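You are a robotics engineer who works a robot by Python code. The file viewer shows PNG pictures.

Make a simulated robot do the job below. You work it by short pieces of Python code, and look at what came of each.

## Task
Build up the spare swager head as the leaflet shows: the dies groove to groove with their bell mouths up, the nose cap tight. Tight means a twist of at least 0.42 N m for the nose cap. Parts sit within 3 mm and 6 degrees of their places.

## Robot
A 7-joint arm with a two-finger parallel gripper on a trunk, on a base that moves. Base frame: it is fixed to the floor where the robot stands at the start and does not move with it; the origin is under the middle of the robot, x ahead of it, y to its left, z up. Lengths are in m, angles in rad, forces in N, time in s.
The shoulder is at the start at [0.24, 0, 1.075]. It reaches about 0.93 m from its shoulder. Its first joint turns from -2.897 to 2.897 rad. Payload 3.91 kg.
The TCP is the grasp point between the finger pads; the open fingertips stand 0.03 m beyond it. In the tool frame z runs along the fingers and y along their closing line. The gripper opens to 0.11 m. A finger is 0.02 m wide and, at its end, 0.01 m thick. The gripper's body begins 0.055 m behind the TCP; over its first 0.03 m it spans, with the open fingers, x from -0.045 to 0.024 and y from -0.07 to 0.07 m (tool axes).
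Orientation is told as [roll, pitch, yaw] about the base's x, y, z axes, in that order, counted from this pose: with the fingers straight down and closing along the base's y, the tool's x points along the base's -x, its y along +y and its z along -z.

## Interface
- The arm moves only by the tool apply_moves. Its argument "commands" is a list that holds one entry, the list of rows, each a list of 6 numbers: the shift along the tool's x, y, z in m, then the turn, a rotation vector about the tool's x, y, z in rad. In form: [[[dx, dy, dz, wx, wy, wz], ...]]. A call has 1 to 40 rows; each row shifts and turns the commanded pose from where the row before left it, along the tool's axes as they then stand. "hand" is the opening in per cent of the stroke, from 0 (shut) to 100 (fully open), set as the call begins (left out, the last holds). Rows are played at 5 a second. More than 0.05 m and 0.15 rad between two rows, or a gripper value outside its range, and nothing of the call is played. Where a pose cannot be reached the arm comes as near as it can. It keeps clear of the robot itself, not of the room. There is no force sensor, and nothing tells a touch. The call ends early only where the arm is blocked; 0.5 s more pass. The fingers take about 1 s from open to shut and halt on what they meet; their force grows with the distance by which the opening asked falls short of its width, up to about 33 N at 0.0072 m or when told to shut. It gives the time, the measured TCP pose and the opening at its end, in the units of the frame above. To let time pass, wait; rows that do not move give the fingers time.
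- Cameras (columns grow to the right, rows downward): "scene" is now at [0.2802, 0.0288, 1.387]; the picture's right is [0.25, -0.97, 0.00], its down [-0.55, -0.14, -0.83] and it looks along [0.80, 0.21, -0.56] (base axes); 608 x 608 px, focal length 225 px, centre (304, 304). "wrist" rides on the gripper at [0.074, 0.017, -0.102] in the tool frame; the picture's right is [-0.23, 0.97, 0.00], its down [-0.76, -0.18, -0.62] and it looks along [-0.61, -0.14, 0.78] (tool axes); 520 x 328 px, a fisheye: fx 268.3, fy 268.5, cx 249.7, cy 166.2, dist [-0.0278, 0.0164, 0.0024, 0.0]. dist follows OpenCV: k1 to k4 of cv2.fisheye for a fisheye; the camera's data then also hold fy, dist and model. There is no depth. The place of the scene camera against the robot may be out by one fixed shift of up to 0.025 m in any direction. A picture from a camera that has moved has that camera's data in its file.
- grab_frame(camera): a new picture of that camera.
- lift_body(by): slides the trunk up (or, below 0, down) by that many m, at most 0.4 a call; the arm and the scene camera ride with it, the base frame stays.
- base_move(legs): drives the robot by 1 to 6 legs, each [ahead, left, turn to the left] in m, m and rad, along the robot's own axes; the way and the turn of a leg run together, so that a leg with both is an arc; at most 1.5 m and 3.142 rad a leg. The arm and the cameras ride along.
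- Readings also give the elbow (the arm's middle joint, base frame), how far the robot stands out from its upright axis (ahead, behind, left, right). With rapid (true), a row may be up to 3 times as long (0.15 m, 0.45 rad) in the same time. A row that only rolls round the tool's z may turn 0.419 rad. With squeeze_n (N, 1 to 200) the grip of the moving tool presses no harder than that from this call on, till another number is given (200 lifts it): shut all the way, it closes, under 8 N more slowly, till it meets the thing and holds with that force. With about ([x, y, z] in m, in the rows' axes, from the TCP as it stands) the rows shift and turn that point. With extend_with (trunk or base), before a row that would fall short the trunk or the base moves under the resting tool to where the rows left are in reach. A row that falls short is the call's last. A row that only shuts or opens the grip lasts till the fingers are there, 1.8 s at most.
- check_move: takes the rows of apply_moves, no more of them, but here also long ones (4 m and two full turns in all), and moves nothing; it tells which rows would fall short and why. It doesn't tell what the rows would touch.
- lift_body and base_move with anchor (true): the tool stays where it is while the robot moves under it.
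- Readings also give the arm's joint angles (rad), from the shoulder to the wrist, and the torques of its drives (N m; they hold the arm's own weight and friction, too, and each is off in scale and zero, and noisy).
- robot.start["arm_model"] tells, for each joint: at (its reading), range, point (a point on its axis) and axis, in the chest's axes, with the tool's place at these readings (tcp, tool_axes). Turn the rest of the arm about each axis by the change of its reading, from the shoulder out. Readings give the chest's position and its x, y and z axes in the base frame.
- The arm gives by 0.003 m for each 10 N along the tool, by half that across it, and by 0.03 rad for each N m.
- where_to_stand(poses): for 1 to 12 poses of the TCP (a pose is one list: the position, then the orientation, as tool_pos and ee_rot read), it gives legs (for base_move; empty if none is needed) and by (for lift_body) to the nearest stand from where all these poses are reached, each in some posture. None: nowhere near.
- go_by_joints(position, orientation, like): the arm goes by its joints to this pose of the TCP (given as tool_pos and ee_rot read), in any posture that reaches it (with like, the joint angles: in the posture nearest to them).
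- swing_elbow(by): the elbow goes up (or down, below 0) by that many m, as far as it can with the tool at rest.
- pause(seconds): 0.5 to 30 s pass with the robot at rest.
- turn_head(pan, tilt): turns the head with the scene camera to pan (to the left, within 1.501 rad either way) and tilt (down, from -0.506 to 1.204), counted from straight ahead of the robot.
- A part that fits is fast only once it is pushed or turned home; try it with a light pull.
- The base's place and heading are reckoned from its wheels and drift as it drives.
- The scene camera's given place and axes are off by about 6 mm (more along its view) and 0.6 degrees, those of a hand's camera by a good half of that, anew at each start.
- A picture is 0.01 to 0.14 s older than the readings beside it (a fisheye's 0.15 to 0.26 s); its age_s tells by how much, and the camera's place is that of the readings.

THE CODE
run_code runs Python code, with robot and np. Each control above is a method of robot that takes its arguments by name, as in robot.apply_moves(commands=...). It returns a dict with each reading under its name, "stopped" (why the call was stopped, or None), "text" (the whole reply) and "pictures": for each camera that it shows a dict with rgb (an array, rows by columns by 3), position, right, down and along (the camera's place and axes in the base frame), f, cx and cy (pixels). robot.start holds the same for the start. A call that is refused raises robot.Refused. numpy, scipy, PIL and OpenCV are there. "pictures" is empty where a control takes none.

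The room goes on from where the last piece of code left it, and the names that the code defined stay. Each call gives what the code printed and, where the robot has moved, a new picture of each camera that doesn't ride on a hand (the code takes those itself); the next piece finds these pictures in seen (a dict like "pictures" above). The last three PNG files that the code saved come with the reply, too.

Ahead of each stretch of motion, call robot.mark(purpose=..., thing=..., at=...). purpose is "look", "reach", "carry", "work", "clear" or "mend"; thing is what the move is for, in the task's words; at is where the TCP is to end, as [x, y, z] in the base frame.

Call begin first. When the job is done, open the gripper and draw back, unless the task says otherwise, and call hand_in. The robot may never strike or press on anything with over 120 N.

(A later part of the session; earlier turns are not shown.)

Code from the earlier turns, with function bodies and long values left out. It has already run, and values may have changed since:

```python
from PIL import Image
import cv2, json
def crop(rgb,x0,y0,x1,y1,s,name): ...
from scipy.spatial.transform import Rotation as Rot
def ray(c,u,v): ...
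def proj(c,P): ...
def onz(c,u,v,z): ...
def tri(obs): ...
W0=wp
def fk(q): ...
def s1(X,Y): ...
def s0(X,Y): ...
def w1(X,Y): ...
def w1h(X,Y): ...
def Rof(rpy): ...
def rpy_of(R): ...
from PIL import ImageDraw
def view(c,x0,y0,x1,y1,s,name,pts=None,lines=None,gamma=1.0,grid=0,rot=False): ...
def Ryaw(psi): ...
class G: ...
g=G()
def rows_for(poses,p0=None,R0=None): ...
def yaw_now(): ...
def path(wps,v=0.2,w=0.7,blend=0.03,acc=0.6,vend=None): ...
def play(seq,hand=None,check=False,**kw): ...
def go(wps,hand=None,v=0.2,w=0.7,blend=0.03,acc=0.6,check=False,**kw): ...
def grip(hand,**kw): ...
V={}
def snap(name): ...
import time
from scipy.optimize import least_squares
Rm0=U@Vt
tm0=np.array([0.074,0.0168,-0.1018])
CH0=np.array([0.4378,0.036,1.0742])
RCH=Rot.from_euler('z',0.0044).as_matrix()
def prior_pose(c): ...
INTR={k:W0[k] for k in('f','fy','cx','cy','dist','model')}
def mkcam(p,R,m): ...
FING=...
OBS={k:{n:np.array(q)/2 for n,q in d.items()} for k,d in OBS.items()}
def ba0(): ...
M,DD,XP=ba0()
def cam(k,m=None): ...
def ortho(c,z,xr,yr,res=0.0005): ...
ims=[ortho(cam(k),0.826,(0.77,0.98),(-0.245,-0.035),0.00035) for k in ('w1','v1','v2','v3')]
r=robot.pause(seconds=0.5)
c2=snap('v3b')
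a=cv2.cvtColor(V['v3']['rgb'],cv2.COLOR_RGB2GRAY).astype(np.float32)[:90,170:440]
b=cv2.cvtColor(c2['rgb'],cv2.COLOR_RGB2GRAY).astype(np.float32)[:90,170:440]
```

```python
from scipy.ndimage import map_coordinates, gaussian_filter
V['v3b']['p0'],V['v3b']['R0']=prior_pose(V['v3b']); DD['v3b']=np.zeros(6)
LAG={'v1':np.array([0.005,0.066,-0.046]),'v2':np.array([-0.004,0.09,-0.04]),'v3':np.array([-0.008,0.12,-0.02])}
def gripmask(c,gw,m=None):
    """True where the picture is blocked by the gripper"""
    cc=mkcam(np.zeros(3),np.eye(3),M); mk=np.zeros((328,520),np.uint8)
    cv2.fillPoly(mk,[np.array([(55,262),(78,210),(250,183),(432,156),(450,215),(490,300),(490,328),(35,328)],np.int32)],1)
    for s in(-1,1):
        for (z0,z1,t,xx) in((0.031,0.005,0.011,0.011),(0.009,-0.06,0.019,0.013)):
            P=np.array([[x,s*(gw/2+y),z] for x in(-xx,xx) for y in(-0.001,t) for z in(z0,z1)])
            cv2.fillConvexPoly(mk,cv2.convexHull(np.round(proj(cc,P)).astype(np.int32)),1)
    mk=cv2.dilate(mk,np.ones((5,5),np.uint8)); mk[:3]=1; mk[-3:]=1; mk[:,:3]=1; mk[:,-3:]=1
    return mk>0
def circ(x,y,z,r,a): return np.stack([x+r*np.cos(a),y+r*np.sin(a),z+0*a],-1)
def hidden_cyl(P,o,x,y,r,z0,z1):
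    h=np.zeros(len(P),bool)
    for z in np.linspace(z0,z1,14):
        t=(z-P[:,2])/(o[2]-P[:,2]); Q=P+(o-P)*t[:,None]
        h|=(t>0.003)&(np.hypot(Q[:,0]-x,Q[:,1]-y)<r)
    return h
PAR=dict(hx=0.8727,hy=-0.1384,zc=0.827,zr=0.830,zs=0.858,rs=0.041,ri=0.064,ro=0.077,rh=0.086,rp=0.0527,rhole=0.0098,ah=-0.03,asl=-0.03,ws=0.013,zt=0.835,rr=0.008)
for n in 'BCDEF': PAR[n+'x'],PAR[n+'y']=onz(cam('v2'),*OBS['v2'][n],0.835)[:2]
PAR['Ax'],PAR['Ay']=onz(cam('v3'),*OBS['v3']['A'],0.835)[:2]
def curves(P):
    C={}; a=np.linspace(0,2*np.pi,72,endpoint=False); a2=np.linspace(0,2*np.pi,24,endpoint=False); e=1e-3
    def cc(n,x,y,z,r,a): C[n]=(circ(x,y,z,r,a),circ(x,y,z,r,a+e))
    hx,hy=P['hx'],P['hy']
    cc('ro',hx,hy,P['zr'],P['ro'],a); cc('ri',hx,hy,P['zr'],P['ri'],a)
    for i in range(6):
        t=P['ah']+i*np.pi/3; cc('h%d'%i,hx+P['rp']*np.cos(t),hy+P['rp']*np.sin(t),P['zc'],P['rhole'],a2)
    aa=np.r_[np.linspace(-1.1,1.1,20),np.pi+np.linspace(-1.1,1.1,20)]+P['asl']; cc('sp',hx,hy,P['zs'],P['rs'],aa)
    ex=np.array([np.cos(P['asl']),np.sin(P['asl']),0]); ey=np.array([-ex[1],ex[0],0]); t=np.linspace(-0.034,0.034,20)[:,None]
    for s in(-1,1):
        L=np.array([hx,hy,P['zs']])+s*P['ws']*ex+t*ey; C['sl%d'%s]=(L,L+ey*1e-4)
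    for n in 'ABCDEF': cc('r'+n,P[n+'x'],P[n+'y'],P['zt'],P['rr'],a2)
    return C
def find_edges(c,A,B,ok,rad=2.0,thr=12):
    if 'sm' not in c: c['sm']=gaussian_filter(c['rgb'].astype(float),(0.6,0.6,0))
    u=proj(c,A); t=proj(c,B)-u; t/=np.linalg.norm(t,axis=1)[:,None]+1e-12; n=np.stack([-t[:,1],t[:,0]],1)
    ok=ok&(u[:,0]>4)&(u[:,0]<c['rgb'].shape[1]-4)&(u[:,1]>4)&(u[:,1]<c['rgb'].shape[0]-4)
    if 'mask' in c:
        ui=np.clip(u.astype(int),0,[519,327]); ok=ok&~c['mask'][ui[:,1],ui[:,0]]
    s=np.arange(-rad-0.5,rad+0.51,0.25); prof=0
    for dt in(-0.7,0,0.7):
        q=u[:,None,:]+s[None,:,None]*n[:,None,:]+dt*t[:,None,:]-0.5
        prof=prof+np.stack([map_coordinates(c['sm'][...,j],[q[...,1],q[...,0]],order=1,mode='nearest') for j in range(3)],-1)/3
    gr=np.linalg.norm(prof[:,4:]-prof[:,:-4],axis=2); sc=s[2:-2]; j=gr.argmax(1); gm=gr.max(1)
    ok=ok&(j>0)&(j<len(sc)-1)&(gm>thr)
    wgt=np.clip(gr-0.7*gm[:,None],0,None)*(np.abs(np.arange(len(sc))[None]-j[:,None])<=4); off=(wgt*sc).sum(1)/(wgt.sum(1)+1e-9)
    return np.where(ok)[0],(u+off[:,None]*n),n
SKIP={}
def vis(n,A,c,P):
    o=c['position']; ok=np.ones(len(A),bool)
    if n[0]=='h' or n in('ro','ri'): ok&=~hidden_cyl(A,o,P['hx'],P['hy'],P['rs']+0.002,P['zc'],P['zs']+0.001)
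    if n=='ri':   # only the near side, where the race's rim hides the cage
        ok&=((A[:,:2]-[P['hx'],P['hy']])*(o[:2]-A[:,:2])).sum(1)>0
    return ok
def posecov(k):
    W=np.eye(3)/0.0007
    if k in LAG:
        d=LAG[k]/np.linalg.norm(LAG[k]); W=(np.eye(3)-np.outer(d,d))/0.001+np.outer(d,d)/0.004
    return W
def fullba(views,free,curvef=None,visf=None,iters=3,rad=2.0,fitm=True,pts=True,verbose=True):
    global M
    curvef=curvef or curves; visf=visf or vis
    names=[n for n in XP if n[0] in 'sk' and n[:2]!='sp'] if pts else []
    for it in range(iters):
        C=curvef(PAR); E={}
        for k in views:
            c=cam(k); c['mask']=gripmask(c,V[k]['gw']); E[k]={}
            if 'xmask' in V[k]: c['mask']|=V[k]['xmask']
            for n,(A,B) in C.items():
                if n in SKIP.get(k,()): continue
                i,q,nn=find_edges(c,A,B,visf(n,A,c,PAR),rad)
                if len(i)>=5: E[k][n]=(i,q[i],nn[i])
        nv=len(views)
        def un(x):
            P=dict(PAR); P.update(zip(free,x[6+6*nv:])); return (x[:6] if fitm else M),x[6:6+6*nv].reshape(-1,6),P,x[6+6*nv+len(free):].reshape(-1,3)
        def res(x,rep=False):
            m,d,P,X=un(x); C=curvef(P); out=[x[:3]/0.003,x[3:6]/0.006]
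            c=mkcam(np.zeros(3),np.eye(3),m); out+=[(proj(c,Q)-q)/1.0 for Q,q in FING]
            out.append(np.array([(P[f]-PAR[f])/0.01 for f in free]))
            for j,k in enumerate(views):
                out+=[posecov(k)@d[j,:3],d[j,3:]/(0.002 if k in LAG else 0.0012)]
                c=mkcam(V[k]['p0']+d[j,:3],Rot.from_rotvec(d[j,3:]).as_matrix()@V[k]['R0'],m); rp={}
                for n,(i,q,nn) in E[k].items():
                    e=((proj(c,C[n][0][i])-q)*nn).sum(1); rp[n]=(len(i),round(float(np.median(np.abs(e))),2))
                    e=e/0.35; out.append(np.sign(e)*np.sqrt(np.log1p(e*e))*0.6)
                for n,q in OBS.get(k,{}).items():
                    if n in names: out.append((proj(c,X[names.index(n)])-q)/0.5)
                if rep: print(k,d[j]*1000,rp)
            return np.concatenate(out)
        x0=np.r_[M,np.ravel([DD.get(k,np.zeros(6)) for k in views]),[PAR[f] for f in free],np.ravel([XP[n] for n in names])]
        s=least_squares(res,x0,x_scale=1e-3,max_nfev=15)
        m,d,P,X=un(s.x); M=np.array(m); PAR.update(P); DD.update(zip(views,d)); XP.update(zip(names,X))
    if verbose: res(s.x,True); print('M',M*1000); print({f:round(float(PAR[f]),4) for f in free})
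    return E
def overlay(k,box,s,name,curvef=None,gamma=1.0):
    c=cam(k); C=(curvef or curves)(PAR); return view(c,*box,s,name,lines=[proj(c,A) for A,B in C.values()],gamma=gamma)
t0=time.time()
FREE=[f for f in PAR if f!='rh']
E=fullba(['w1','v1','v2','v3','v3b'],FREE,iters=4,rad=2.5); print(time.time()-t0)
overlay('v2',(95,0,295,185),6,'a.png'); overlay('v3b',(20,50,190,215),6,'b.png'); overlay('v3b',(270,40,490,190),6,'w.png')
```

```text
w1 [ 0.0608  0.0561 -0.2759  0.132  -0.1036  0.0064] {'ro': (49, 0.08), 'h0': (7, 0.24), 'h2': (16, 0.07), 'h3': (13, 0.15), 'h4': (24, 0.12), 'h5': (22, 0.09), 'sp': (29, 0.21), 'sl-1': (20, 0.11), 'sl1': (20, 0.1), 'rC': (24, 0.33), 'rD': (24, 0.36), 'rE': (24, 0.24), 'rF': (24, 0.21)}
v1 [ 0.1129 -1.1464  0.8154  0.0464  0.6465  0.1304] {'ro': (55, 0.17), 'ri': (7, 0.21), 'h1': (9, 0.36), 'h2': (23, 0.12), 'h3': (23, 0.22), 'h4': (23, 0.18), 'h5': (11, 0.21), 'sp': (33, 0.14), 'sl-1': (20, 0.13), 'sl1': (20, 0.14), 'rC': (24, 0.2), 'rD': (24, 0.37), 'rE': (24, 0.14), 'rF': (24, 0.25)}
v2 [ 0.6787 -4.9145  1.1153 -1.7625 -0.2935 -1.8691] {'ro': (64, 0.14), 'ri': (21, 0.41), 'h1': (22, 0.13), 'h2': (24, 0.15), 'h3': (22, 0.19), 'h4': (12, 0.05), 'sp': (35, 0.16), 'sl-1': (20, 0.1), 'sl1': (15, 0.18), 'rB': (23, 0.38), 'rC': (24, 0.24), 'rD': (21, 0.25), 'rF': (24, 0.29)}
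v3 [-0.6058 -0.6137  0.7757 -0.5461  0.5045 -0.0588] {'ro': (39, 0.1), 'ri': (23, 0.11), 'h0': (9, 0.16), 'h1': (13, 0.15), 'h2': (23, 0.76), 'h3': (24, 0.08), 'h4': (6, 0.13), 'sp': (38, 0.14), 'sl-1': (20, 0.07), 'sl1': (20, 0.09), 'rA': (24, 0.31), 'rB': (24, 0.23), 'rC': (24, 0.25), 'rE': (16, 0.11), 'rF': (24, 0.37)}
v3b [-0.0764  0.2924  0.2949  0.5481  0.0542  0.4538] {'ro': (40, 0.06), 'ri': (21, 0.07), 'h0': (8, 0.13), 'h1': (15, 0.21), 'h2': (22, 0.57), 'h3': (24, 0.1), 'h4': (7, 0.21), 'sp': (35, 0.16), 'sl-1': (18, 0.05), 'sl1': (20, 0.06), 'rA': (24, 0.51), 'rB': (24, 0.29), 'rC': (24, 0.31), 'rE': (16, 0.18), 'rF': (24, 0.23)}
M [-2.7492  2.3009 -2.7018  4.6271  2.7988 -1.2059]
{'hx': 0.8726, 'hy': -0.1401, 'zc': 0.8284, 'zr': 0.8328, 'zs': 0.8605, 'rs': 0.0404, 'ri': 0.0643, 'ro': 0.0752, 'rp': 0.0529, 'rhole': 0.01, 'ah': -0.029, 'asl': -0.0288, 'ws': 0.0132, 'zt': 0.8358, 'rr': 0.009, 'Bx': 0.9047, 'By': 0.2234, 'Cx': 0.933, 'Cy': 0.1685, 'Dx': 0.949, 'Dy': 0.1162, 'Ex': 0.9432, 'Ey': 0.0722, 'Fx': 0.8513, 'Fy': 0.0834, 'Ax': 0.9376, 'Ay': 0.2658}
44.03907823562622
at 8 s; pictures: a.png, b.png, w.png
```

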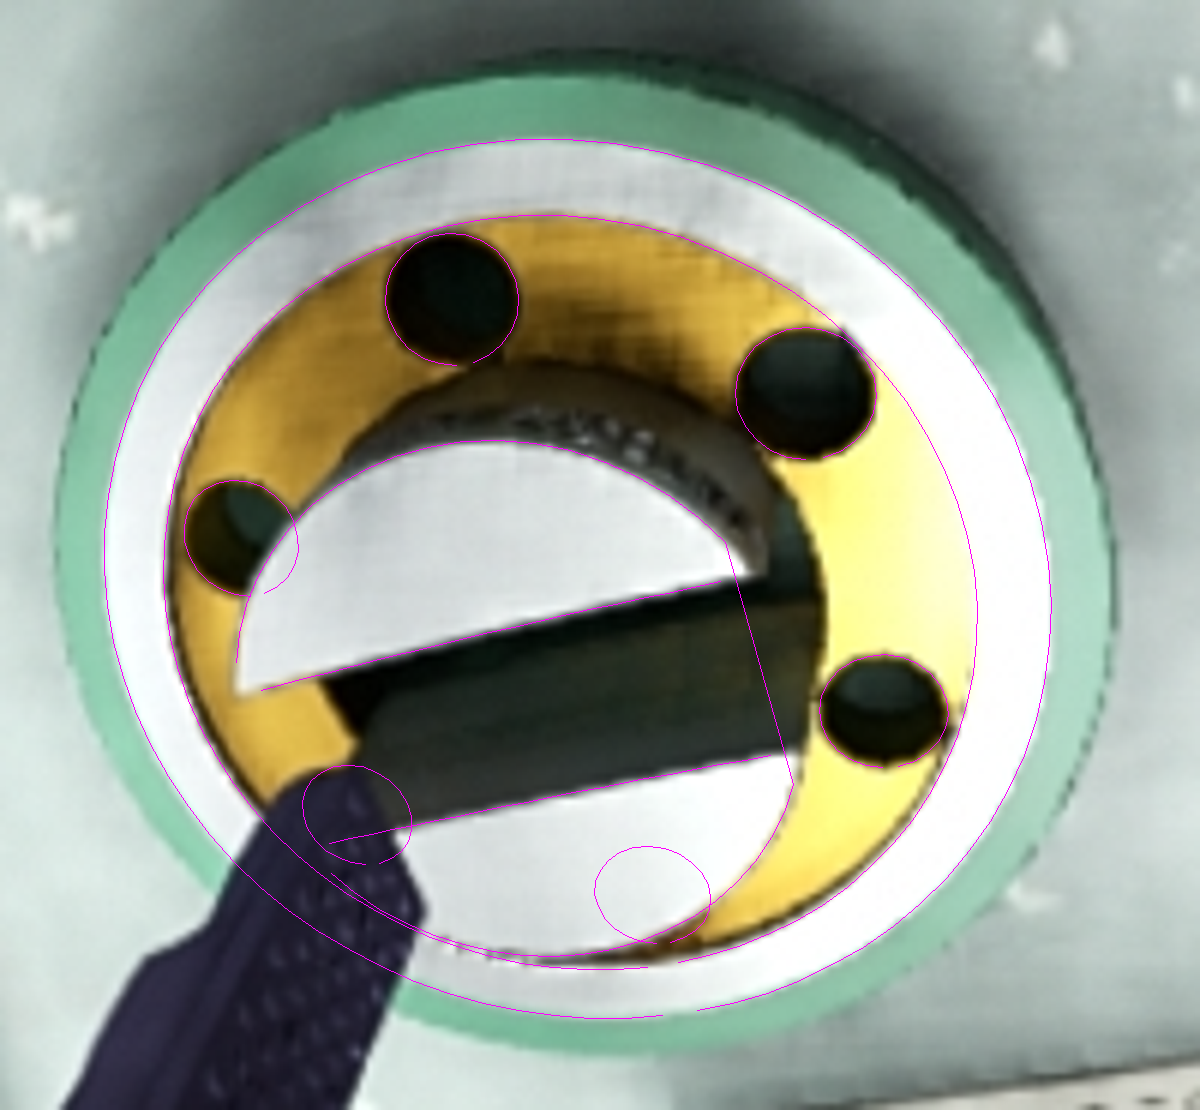

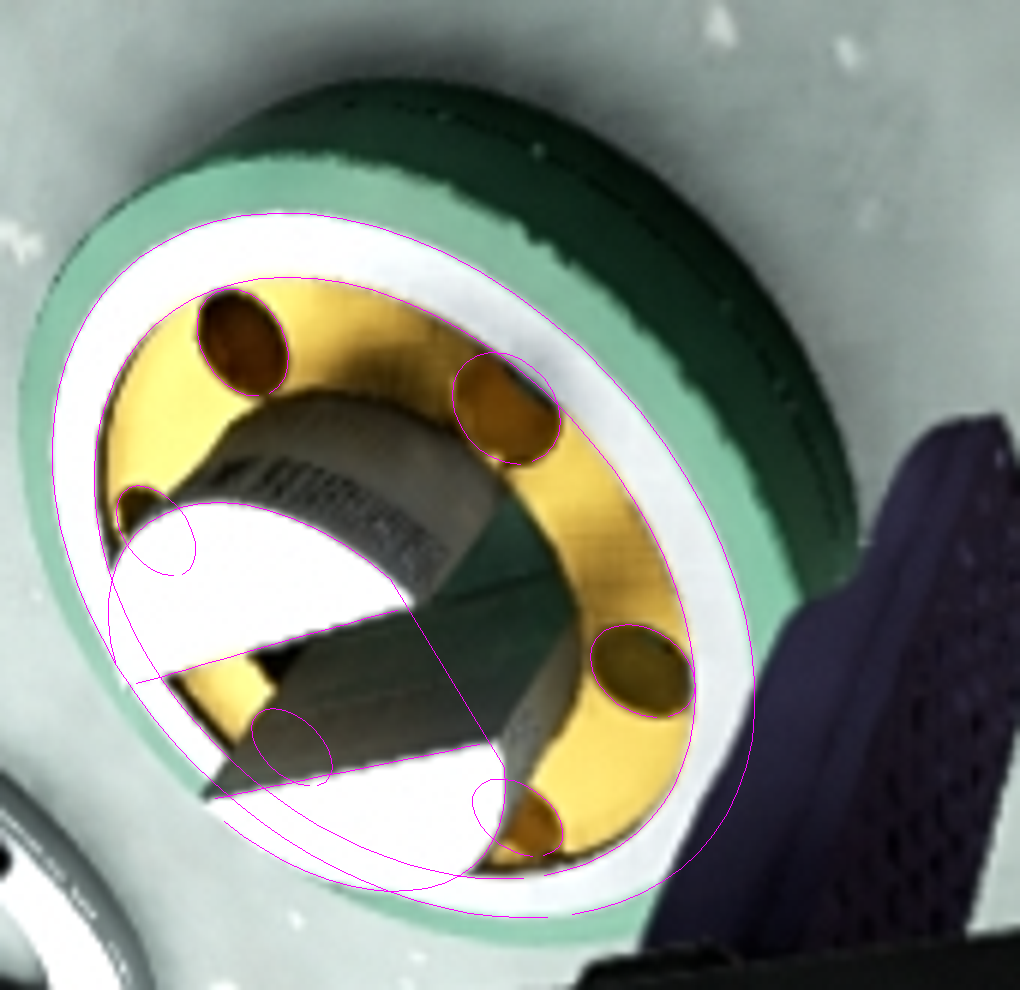

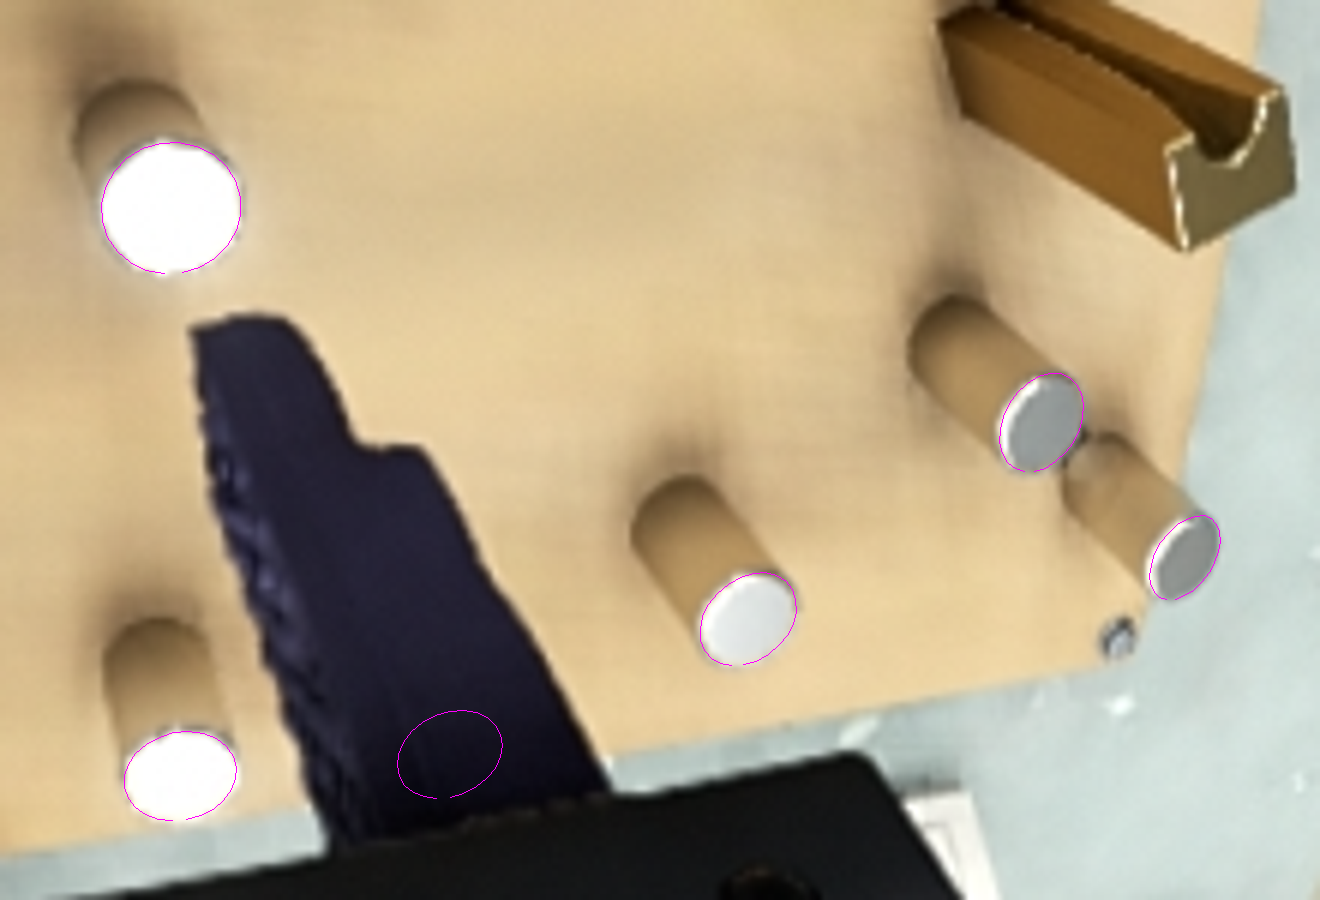

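```python
a=np.linspace(0,2*np.pi,40)
def hole(i): t=PAR['ah']+i*np.pi/3; return np.array([PAR['hx']+PAR['rp']*np.cos(t),PAR['hy']+PAR['rp']*np.sin(t)])
def ov(k,box,s,groups,gamma=1.0,name=None):
    c=cam(k); im=view(c,*box,s,None,gamma=gamma); d=ImageDraw.Draw(im)
    cols=[(255,0,0),(0,255,0),(0,160,255),(255,255,0),(255,0,255)]
    for j,Ls in enumerate(groups):
        for L in Ls:
            u=(proj(c,np.array(L))-box[:2])*s; d.line([tuple(q) for q in u],fill=cols[j%5],width=1)
    if name: im.save(name)
    return im
ex=np.array([np.cos(PAR['asl']),np.sin(PAR['asl']),0]); ey=np.array([-ex[1],ex[0],0]); tt=np.linspace(-0.036,0.0,20)[:,None]
gr=[[circ(*hole(i),z,0.010,a) for i in(1,2,4,5)]+[np.array([PAR['hx'],PAR['hy'],z])+PAR['ws']*ex+tt*ey] for z in(0.808,0.812,0.816)]
ov('w1',(270,0,380,90),11,gr,0.45,'a.png'); ov('v2',(120,30,260,140),9,gr,0.4,'b.png')
gr=[[circ(PAR[n+'x'],PAR[n+'y'],z,0.009,a) for n in 'ABCEF'] for z in(0.802,0.806,0.810)]
ov('v3b',(340,70,490,170),9,gr,1.0,'w.png')
print(XP)
```

```text
{'B': array([0.9062, 0.2266, 0.8341]), 'C': array([0.9335, 0.1699, 0.8349]), 'D': array([0.9538, 0.1227, 0.8301]), 'E': array([0.943 , 0.0742, 0.8353]), 'F': array([0.8511, 0.0842, 0.8363]), 'hlf': array([ 0.8996, -0.0925,  0.8287]), 'hln': array([ 0.8479, -0.0915,  0.8276]), 'hn': array([ 0.82  , -0.1364,  0.827 ]), 'hrf': array([ 0.898 , -0.1853,  0.8271]), 'hrn': array([ 0.846 , -0.1835,  0.8232]), 'ka': array([ 0.9894, -0.3218,  0.7989]), 'kc': array([ 0.8081, -0.0484,  0.7963]), 'sTL': array([0.9794, 0.282 , 0.8057]), 'sTR': array([0.9733, 0.0309, 0.8049]), 'spNL': array([ 0.8617, -0.0987,  0.8581]), 'spNR': array([ 0.8592, -0.1764,  0.858 ])}
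at 8 s; pictures: a.png, b.png, w.png
```

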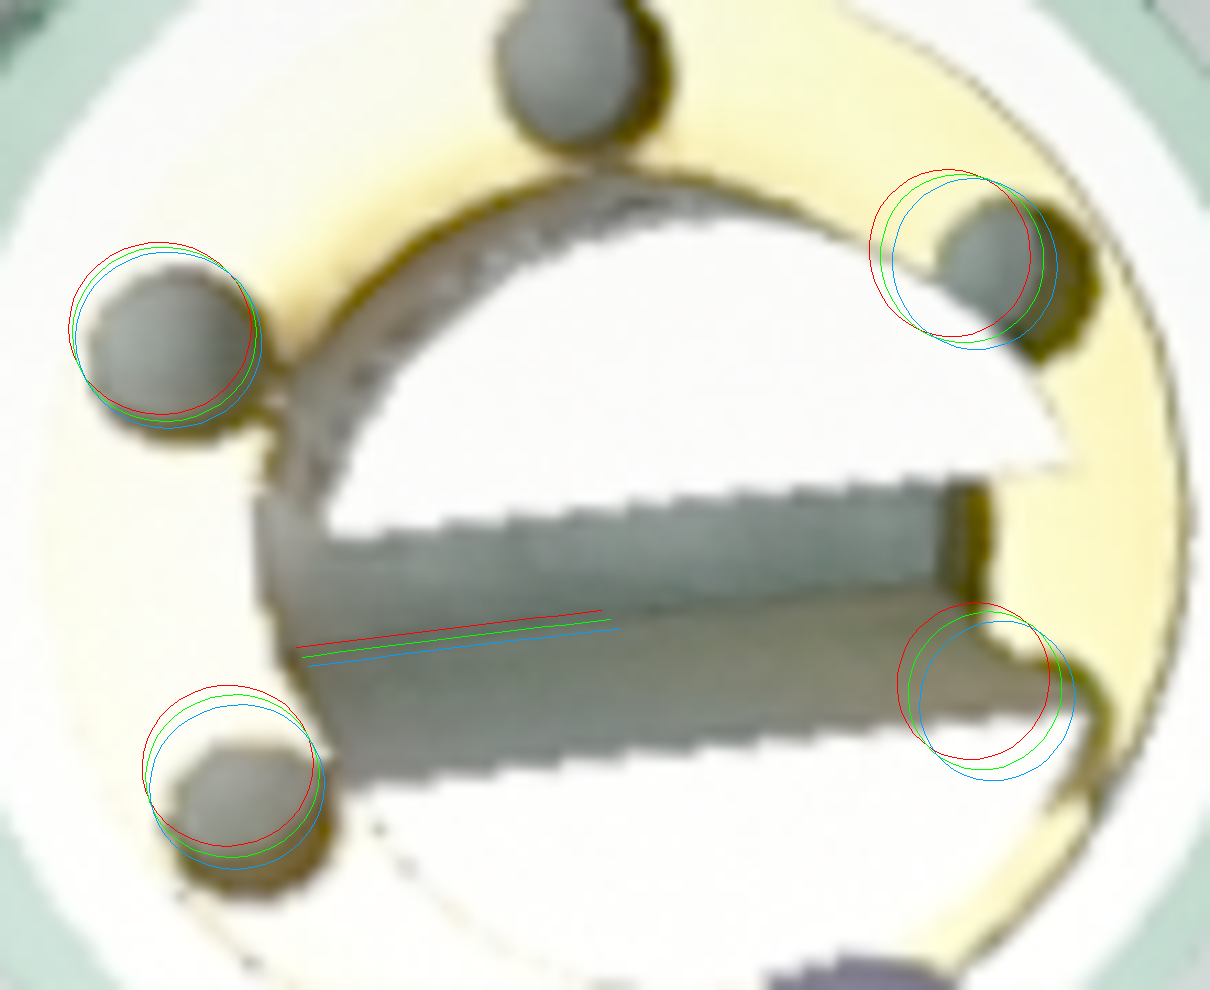

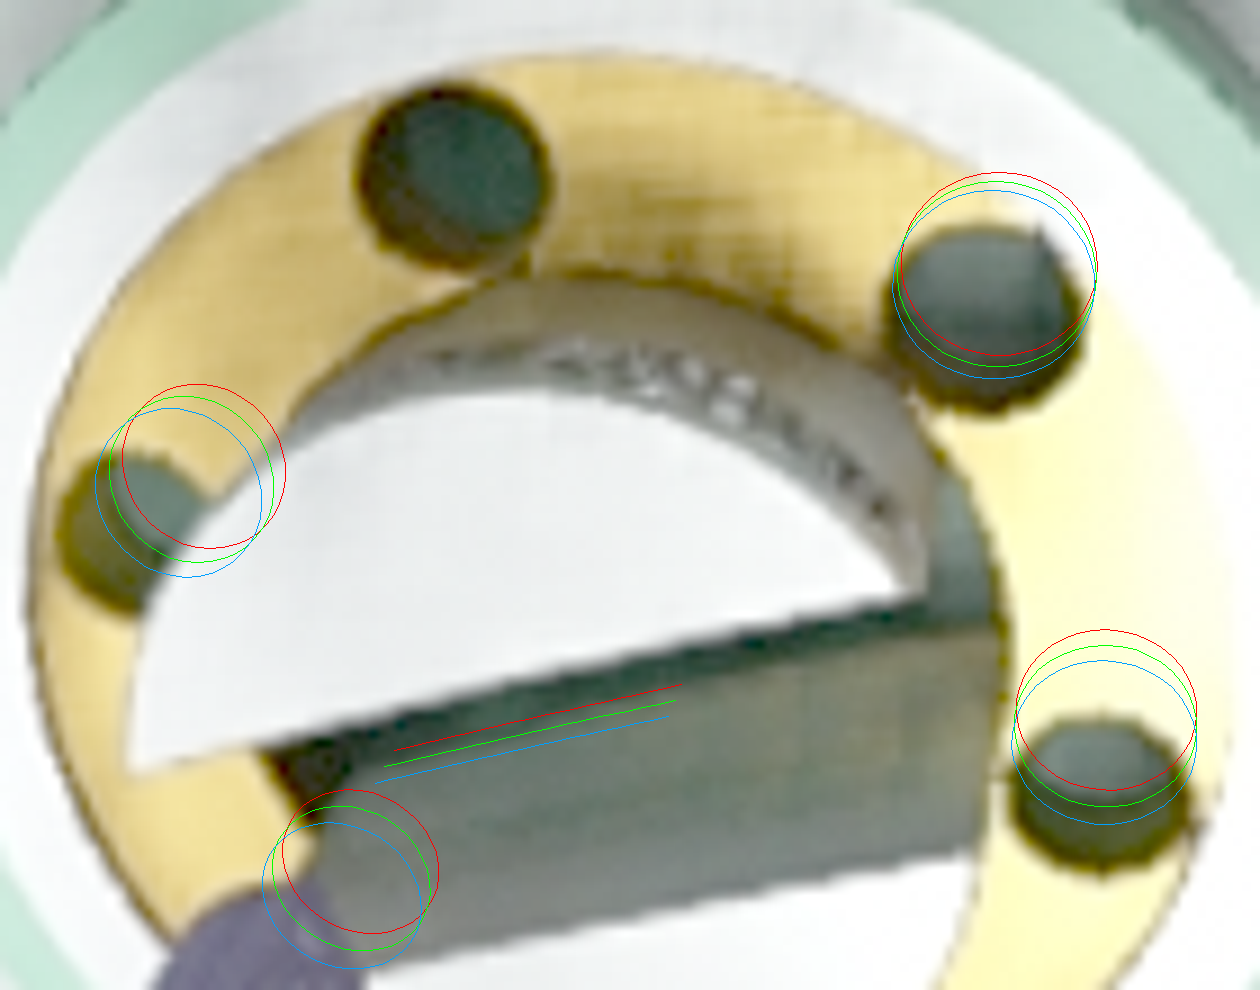

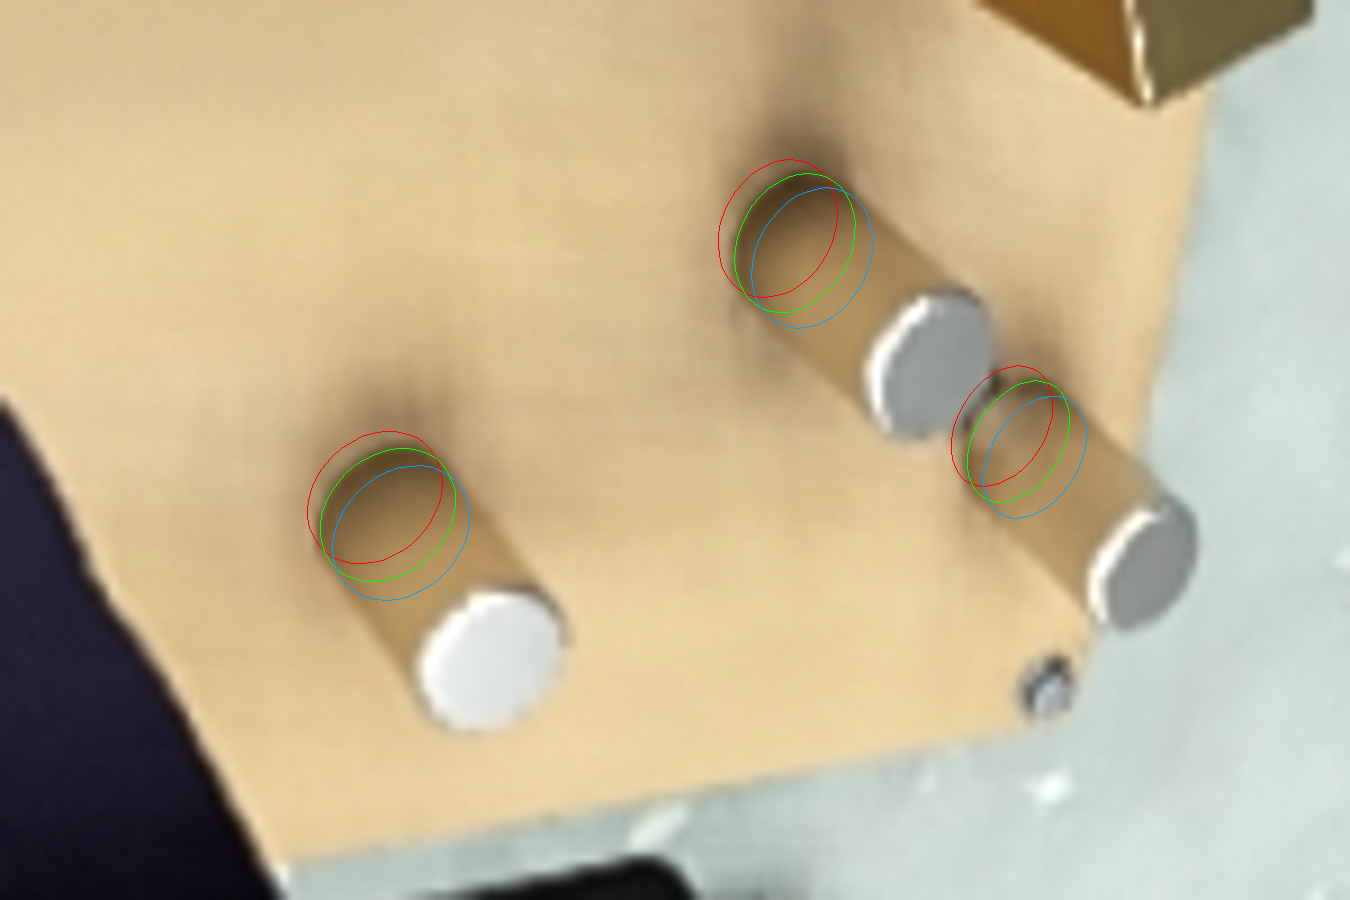

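```python
def go(wps,hand=None,v=0.2,w=0.7,blend=0.03,acc=0.6,check=False,settle=0,**kw):
    s=path(wps,v,w,blend,acc); return play(s+[s[-1]]*settle,hand,check,**kw)
_snap=snap
def snap(name):
    c=_snap(name); c['p0'],c['R0']=prior_pose(c); DD[name]=np.zeros(6); return c
PSI0=PAR['ah']
r=go([(PAR['Fx']-0.001,PAR['Fy'],0.905,PSI0),(PAR['Fx']-0.001,PAR['Fy'],0.880,PSI0)],hand=29,settle=1)
c=snap('f0'); print(c['p0']-g.p)
overlay('f0',(0,0,520,328),2,'w.png'); overlay('f0',(170,50,330,190),7,'a.png',gamma=0.7)
```

```text
t 9.6 n 5 pos [0.8521, 0.0822, 0.879] err mm [ 1.8 -1.2 -1. ] rot err [ 0.     0.002 -0.002] grip 0.0318 stopped None
   q [1.072, 1.777, -1.621, 2.431, 1.669, -1.382, 1.379] tq [-0.13, 11.13, 7.73, -0.91, 0.02, 0.05, 0.06] chest [0.4388, 0.0367, 1.0772] elbow [0.7406, -0.2578, 1.1475]
[ 0.0007 -0.0009 -0.0023]
at 10 s; pictures: scene, w.png, a.png
```

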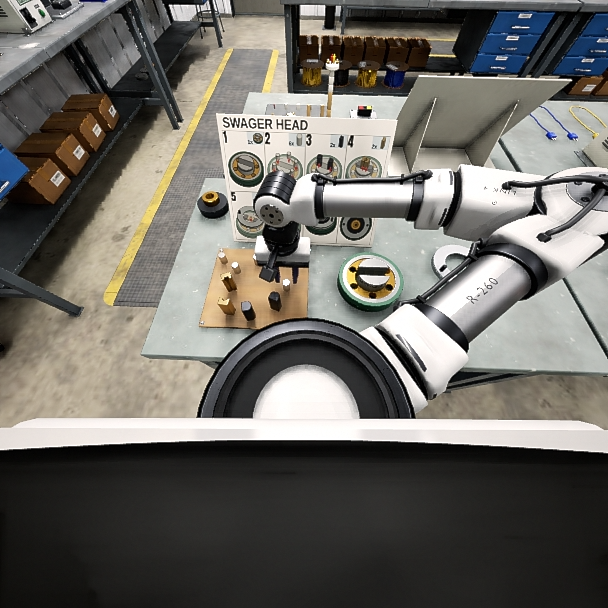

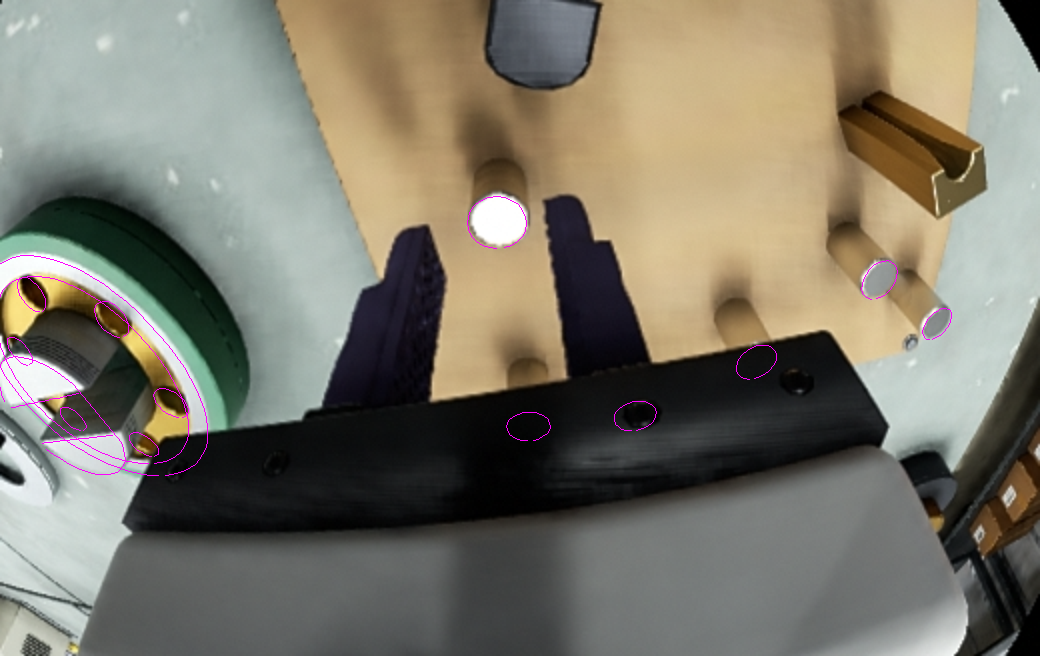

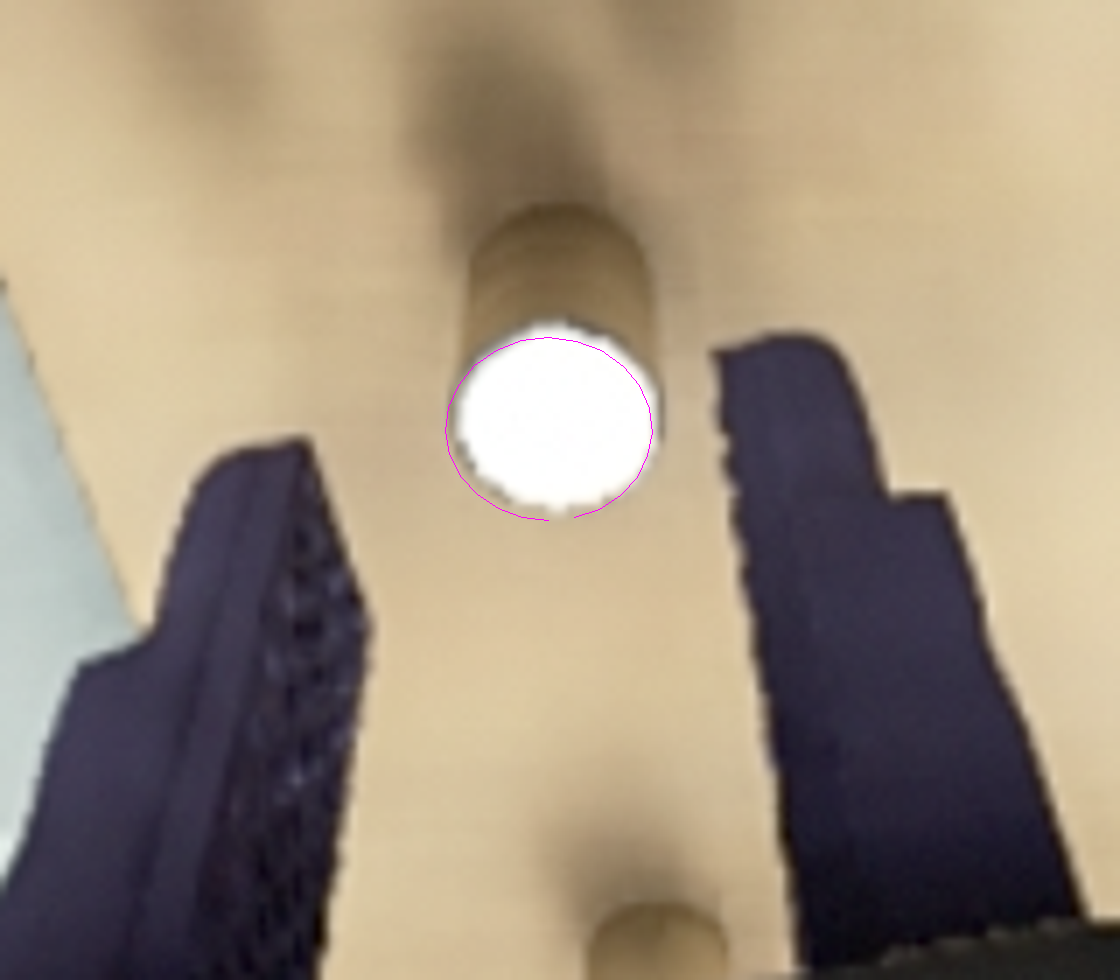

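```python
print(g.last['text'])
TR0=0.093
def snap(name):
    c=_snap(name); c['ch0']=CH0+[0,0,TR0-g.last['trunk travel left (down, up)'][1]]; c['p0'],c['R0']=prior_pose(c); DD[name]=np.zeros(6); return c
c=snap('f0'); print(c['p0']-g.p, c['position']-c['R0']@tm0-g.p, RCH@fk(c['q'])[0]+c['ch0']-g.p)
FING+=[((0.01,-0.0159,0.03),(170+305/7,50+436/7)),((-0.01,-0.0159,0.03),(170+374/7,50+622/7)),((0.01,0.0159,0.03),(170+711/7,50+350/7))]
OBS['f0']={'sTL':np.array([910,343])/2,'kc':np.array([172,177])/2}
t0=time.time()
E=fullba(['w1','v1','v2','v3b','f0'],FREE,iters=3,rad=2.5); print(time.time()-t0)
cc=mkcam(np.zeros(3),np.eye(3),M); print([np.round(proj(cc,P)-q,1).tolist() for P,q in FING])
print('tool est - cmd',V['f0']['p0']+DD['f0'][:3]-g.p)
```

```text
time_s: 9.6
tool_pos: [0.8521, 0.0822, 0.879]
ee_rot: [0.0, 0.002, -0.031]
grip_width: 0.0318
joint angles: [1.072, 1.777, -1.621, 2.431, 1.669, -1.382, 1.379]
joint torques: [-0.13, 11.13, 7.73, -0.91, 0.02, 0.05, 0.06]
elbow: [0.7406, -0.2578, 1.1475]
joints allow a turn about the tool's z of: [1.571, -4.363]
trunk travel left (down, up): [-0.59, 0.093]
robot x, y, heading: [0.2973, 0.0349, 0.005]
stands out: [0.599, 0.34, 0.34, 0.362]
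chest position: [0.4388, 0.0367, 1.0772]
chest axes: [[1.0, 0.0044, -0.0001], [-0.0044, 1.0, 0.0], [0.0001, 0.0, 1.0]]
head pan, tilt: [-0.002, 1.1]
[ 0.0007 -0.0009 -0.0023] [-0.0006  0.0002 -0.002 ] [ 0.0006 -0.001  -0.0028]
w1 [ 0.063  -0.1233 -0.2408  0.0362 -0.1283 -0.0522] {'ro': (49, 0.08), 'h0': (7, 0.24), 'h2': (16, 0.06), 'h3': (13, 0.14), 'h4': (24, 0.12), 'h5': (22, 0.1), 'sp': (29, 0.23), 'sl-1': (20, 0.1), 'sl1': (20, 0.1), 'rC': (24, 0.27), 'rD': (24, 0.32), 'rE': (24, 0.22), 'rF': (24, 0.18)}
v1 [ 0.0747 -1.1378  0.6604 -0.0198  0.567   0.0058] {'ro': (55, 0.17), 'ri': (7, 0.17), 'h1': (10, 0.31), 'h2': (24, 0.12), 'h3': (23, 0.21), 'h4': (23, 0.2), 'h5': (11, 0.23), 'sp': (33, 0.14), 'sl-1': (20, 0.11), 'sl1': (20, 0.14), 'rC': (24, 0.24), 'rD': (24, 0.29), 'rE': (24, 0.2), 'rF': (24, 0.23)}
v2 [ 0.5809 -4.6442  0.73   -1.8159 -0.5171 -2.1006] {'ro': (64, 0.13), 'ri': (21, 0.41), 'h1': (22, 0.14), 'h2': (24, 0.16), 'h3': (22, 0.19), 'h4': (12, 0.04), 'sp': (35, 0.17), 'sl-1': (20, 0.09), 'sl1': (15, 0.18), 'rB': (23, 0.36), 'rC': (24, 0.23), 'rD': (21, 0.23), 'rF': (24, 0.27)}
v3b [-0.2046  0.8784 -0.2664  0.5496  0.2262  0.2153] {'ro': (39, 0.08), 'ri': (22, 0.08), 'h0': (8, 0.12), 'h1': (15, 0.21), 'h2': (22, 0.59), 'h3': (24, 0.11), 'h4': (7, 0.2), 'sp': (35, 0.15), 'sl-1': (18, 0.05), 'sl1': (20, 0.08), 'rA': (24, 0.34), 'rB': (24, 0.28), 'rC': (24, 0.32), 'rE': (16, 0.23), 'rF': (24, 0.31)}
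f0 [-0.1311 -0.3275  1.0192 -0.0525  0.1943  0.4197] {'ro': (23, 0.11), 'ri': (25, 0.13), 'h1': (18, 0.56), 'h2': (21, 0.75), 'h3': (24, 0.19), 'sp': (28, 0.15), 'sl-1': (19, 0.12), 'sl1': (20, 0.09), 'rA': (24, 0.37), 'rB': (24, 0.25), 'rF': (24, 0.3)}
M [-2.8696  2.4002 -2.5874  5.1528  3.1117 -1.8483]
{'hx': 0.8729, 'hy': -0.14, 'zc': 0.8272, 'zr': 0.8316, 'zs': 0.8594, 'rs': 0.0406, 'ri': 0.0645, 'ro': 0.0754, 'rp': 0.0531, 'rhole': 0.01, 'ah': -0.0283, 'asl': -0.0283, 'ws': 0.0132, 'zt': 0.8344, 'rr': 0.0091, 'Bx': 0.905, 'By': 0.2245, 'Cx': 0.9332, 'Cy': 0.1695, 'Dx': 0.9495, 'Dy': 0.1171, 'Ex': 0.9436, 'Ey': 0.0729, 'Fx': 0.8514, 'Fy': 0.0842, 'Ax': 0.9378, 'Ay': 0.2667}
35.04308795928955
[[-0.7, -0.4], [0.0, 1.0], [-0.1, -0.9], [0.0, 0.8], [0.1, -0.8], [0.6, 1.2], [-0.8, -0.5], [1.1, -0.9], [1.0, 1.5], [-1.1, -0.4]]
tool est - cmd [ 0.0005 -0.0012 -0.0013]
at 10 s; pictures: none, as the robot has not moved
```

```python
OFF=np.array([0.0004,-0.0010,-0.0012])
def W(x,y,z,psi): return (x-OFF[0],y-OFF[1],z-OFF[2],psi)
def hole(i): t=PAR['ah']+i*np.pi/3; return np.array([PAR['hx']+PAR['rp']*np.cos(t),PAR['hy']+PAR['rp']*np.sin(t)])
ZG=PAR['zt']-0.008+0.03
r=go([W(PAR['Fx']-0.001,PAR['Fy'],ZG,PSI0)],v=0.08)
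r=grip(0,squeeze_n=18)
c=snap('f1'); overlay('f1',(170,70,330,200),7,'a.png',gamma=0.7)
```

```text
t 10.6 n 3 pos [0.851, 0.0842, 0.8558] err mm [ 1.  -1.  -1.8] rot err [ 0.     0.    -0.002] grip 0.0318 stopped None
   q [1.052, 1.745, -1.689, 2.429, 1.599, -1.361, 1.398] tq [-0.56, 11.06, 7.43, -0.62, -0.11, -0.05, 0.05] chest [0.4388, 0.0368, 1.0772] elbow [0.7436, -0.2533, 1.135]
t 12.0 n 1 pos [0.851, 0.0843, 0.8561] err mm [ 1.  -0.9 -1.5] rot err [ 0.     0.    -0.002] grip 0.0176 stopped None
   q [1.052, 1.747, -1.686, 2.429, 1.6, -1.361, 1.396] tq [-0.04, 11.3, 6.97, -0.71, 0.01, -0.05, 0.03] chest [0.4388, 0.0368, 1.0772] elbow [0.7469, -0.254, 1.1349]
at 12 s; pictures: scene, a.png
```

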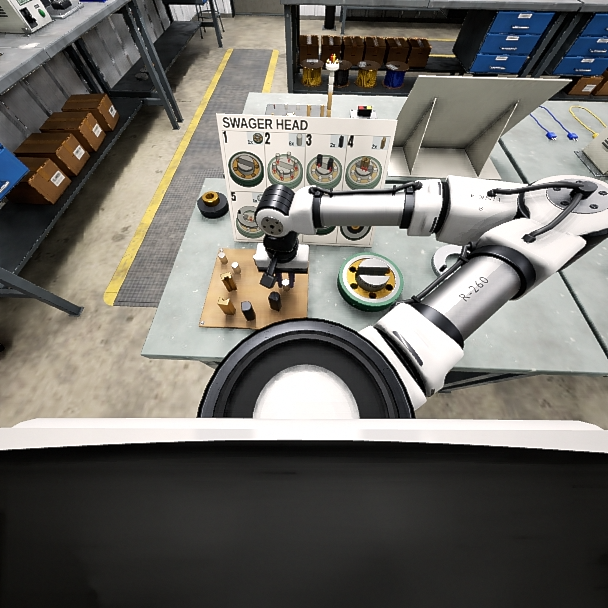

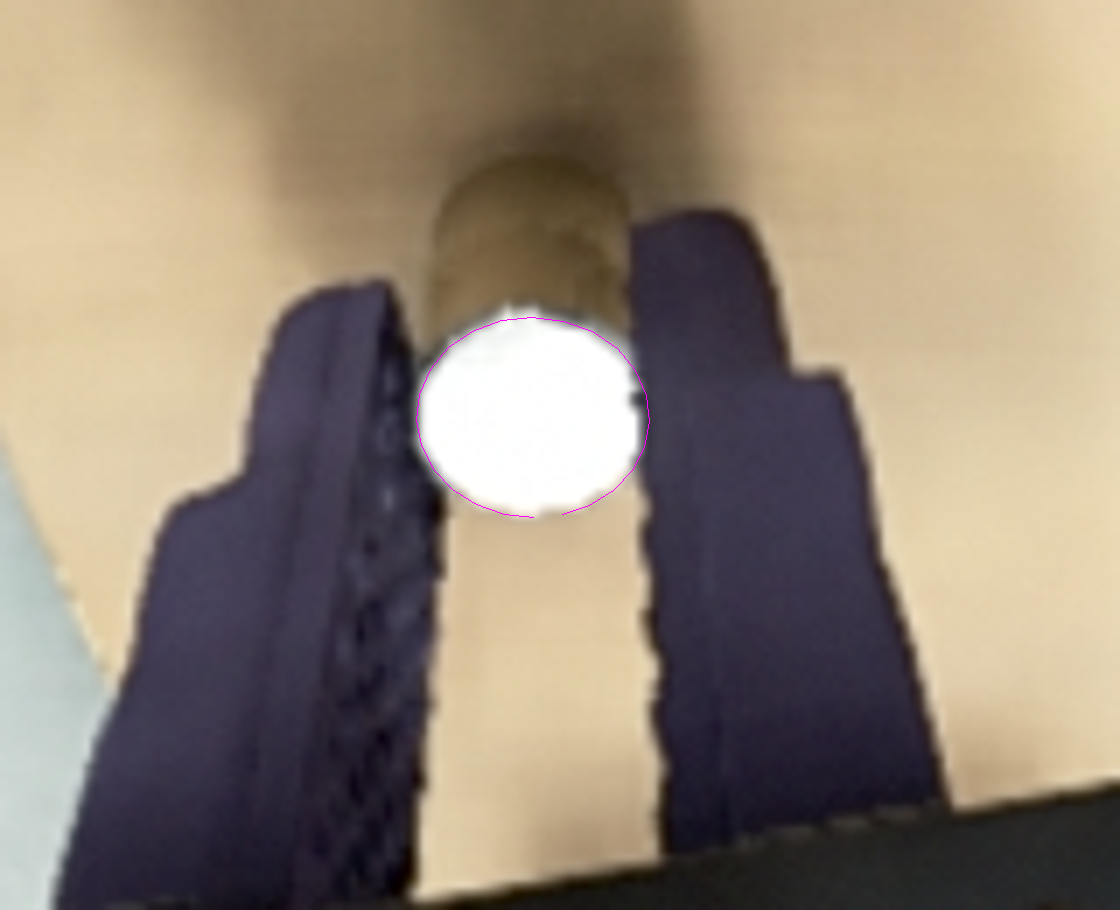

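```python
h=hole(3)
robot.mark(purpose="carry",thing="first roller",at=[float(h[0]),float(h[1]),0.863])
r=go([W(PAR['Fx']-0.001,PAR['Fy'],0.922,PSI0),W(h[0]-0.001,h[1],0.922,PSI0),W(h[0]-0.001,h[1],0.886,PSI0)],settle=1,blend=0.025)
c=snap('f2'); overlay('f2',(0,0,520,328),2,'w.png'); overlay('f2',(170,50,330,190),7,'a.png',gamma=0.7)
```

```text
t 14.7 n 11 pos [0.8169, -0.1395, 0.8865] err mm [-1.6 -2.  -0.7] rot err [ 0.     0.002 -0.002] grip 0.0176 stopped None
   q [1.761, 1.698, -1.559, 2.386, 1.669, -1.487, 0.656] tq [0.16, 10.77, 7.56, -1.15, -0.01, 0.02, 0.0] chest [0.4371, 0.0341, 1.073] elbow [0.5086, -0.3198, 1.119]
at 15 s; pictures: scene, w.png, a.png
```

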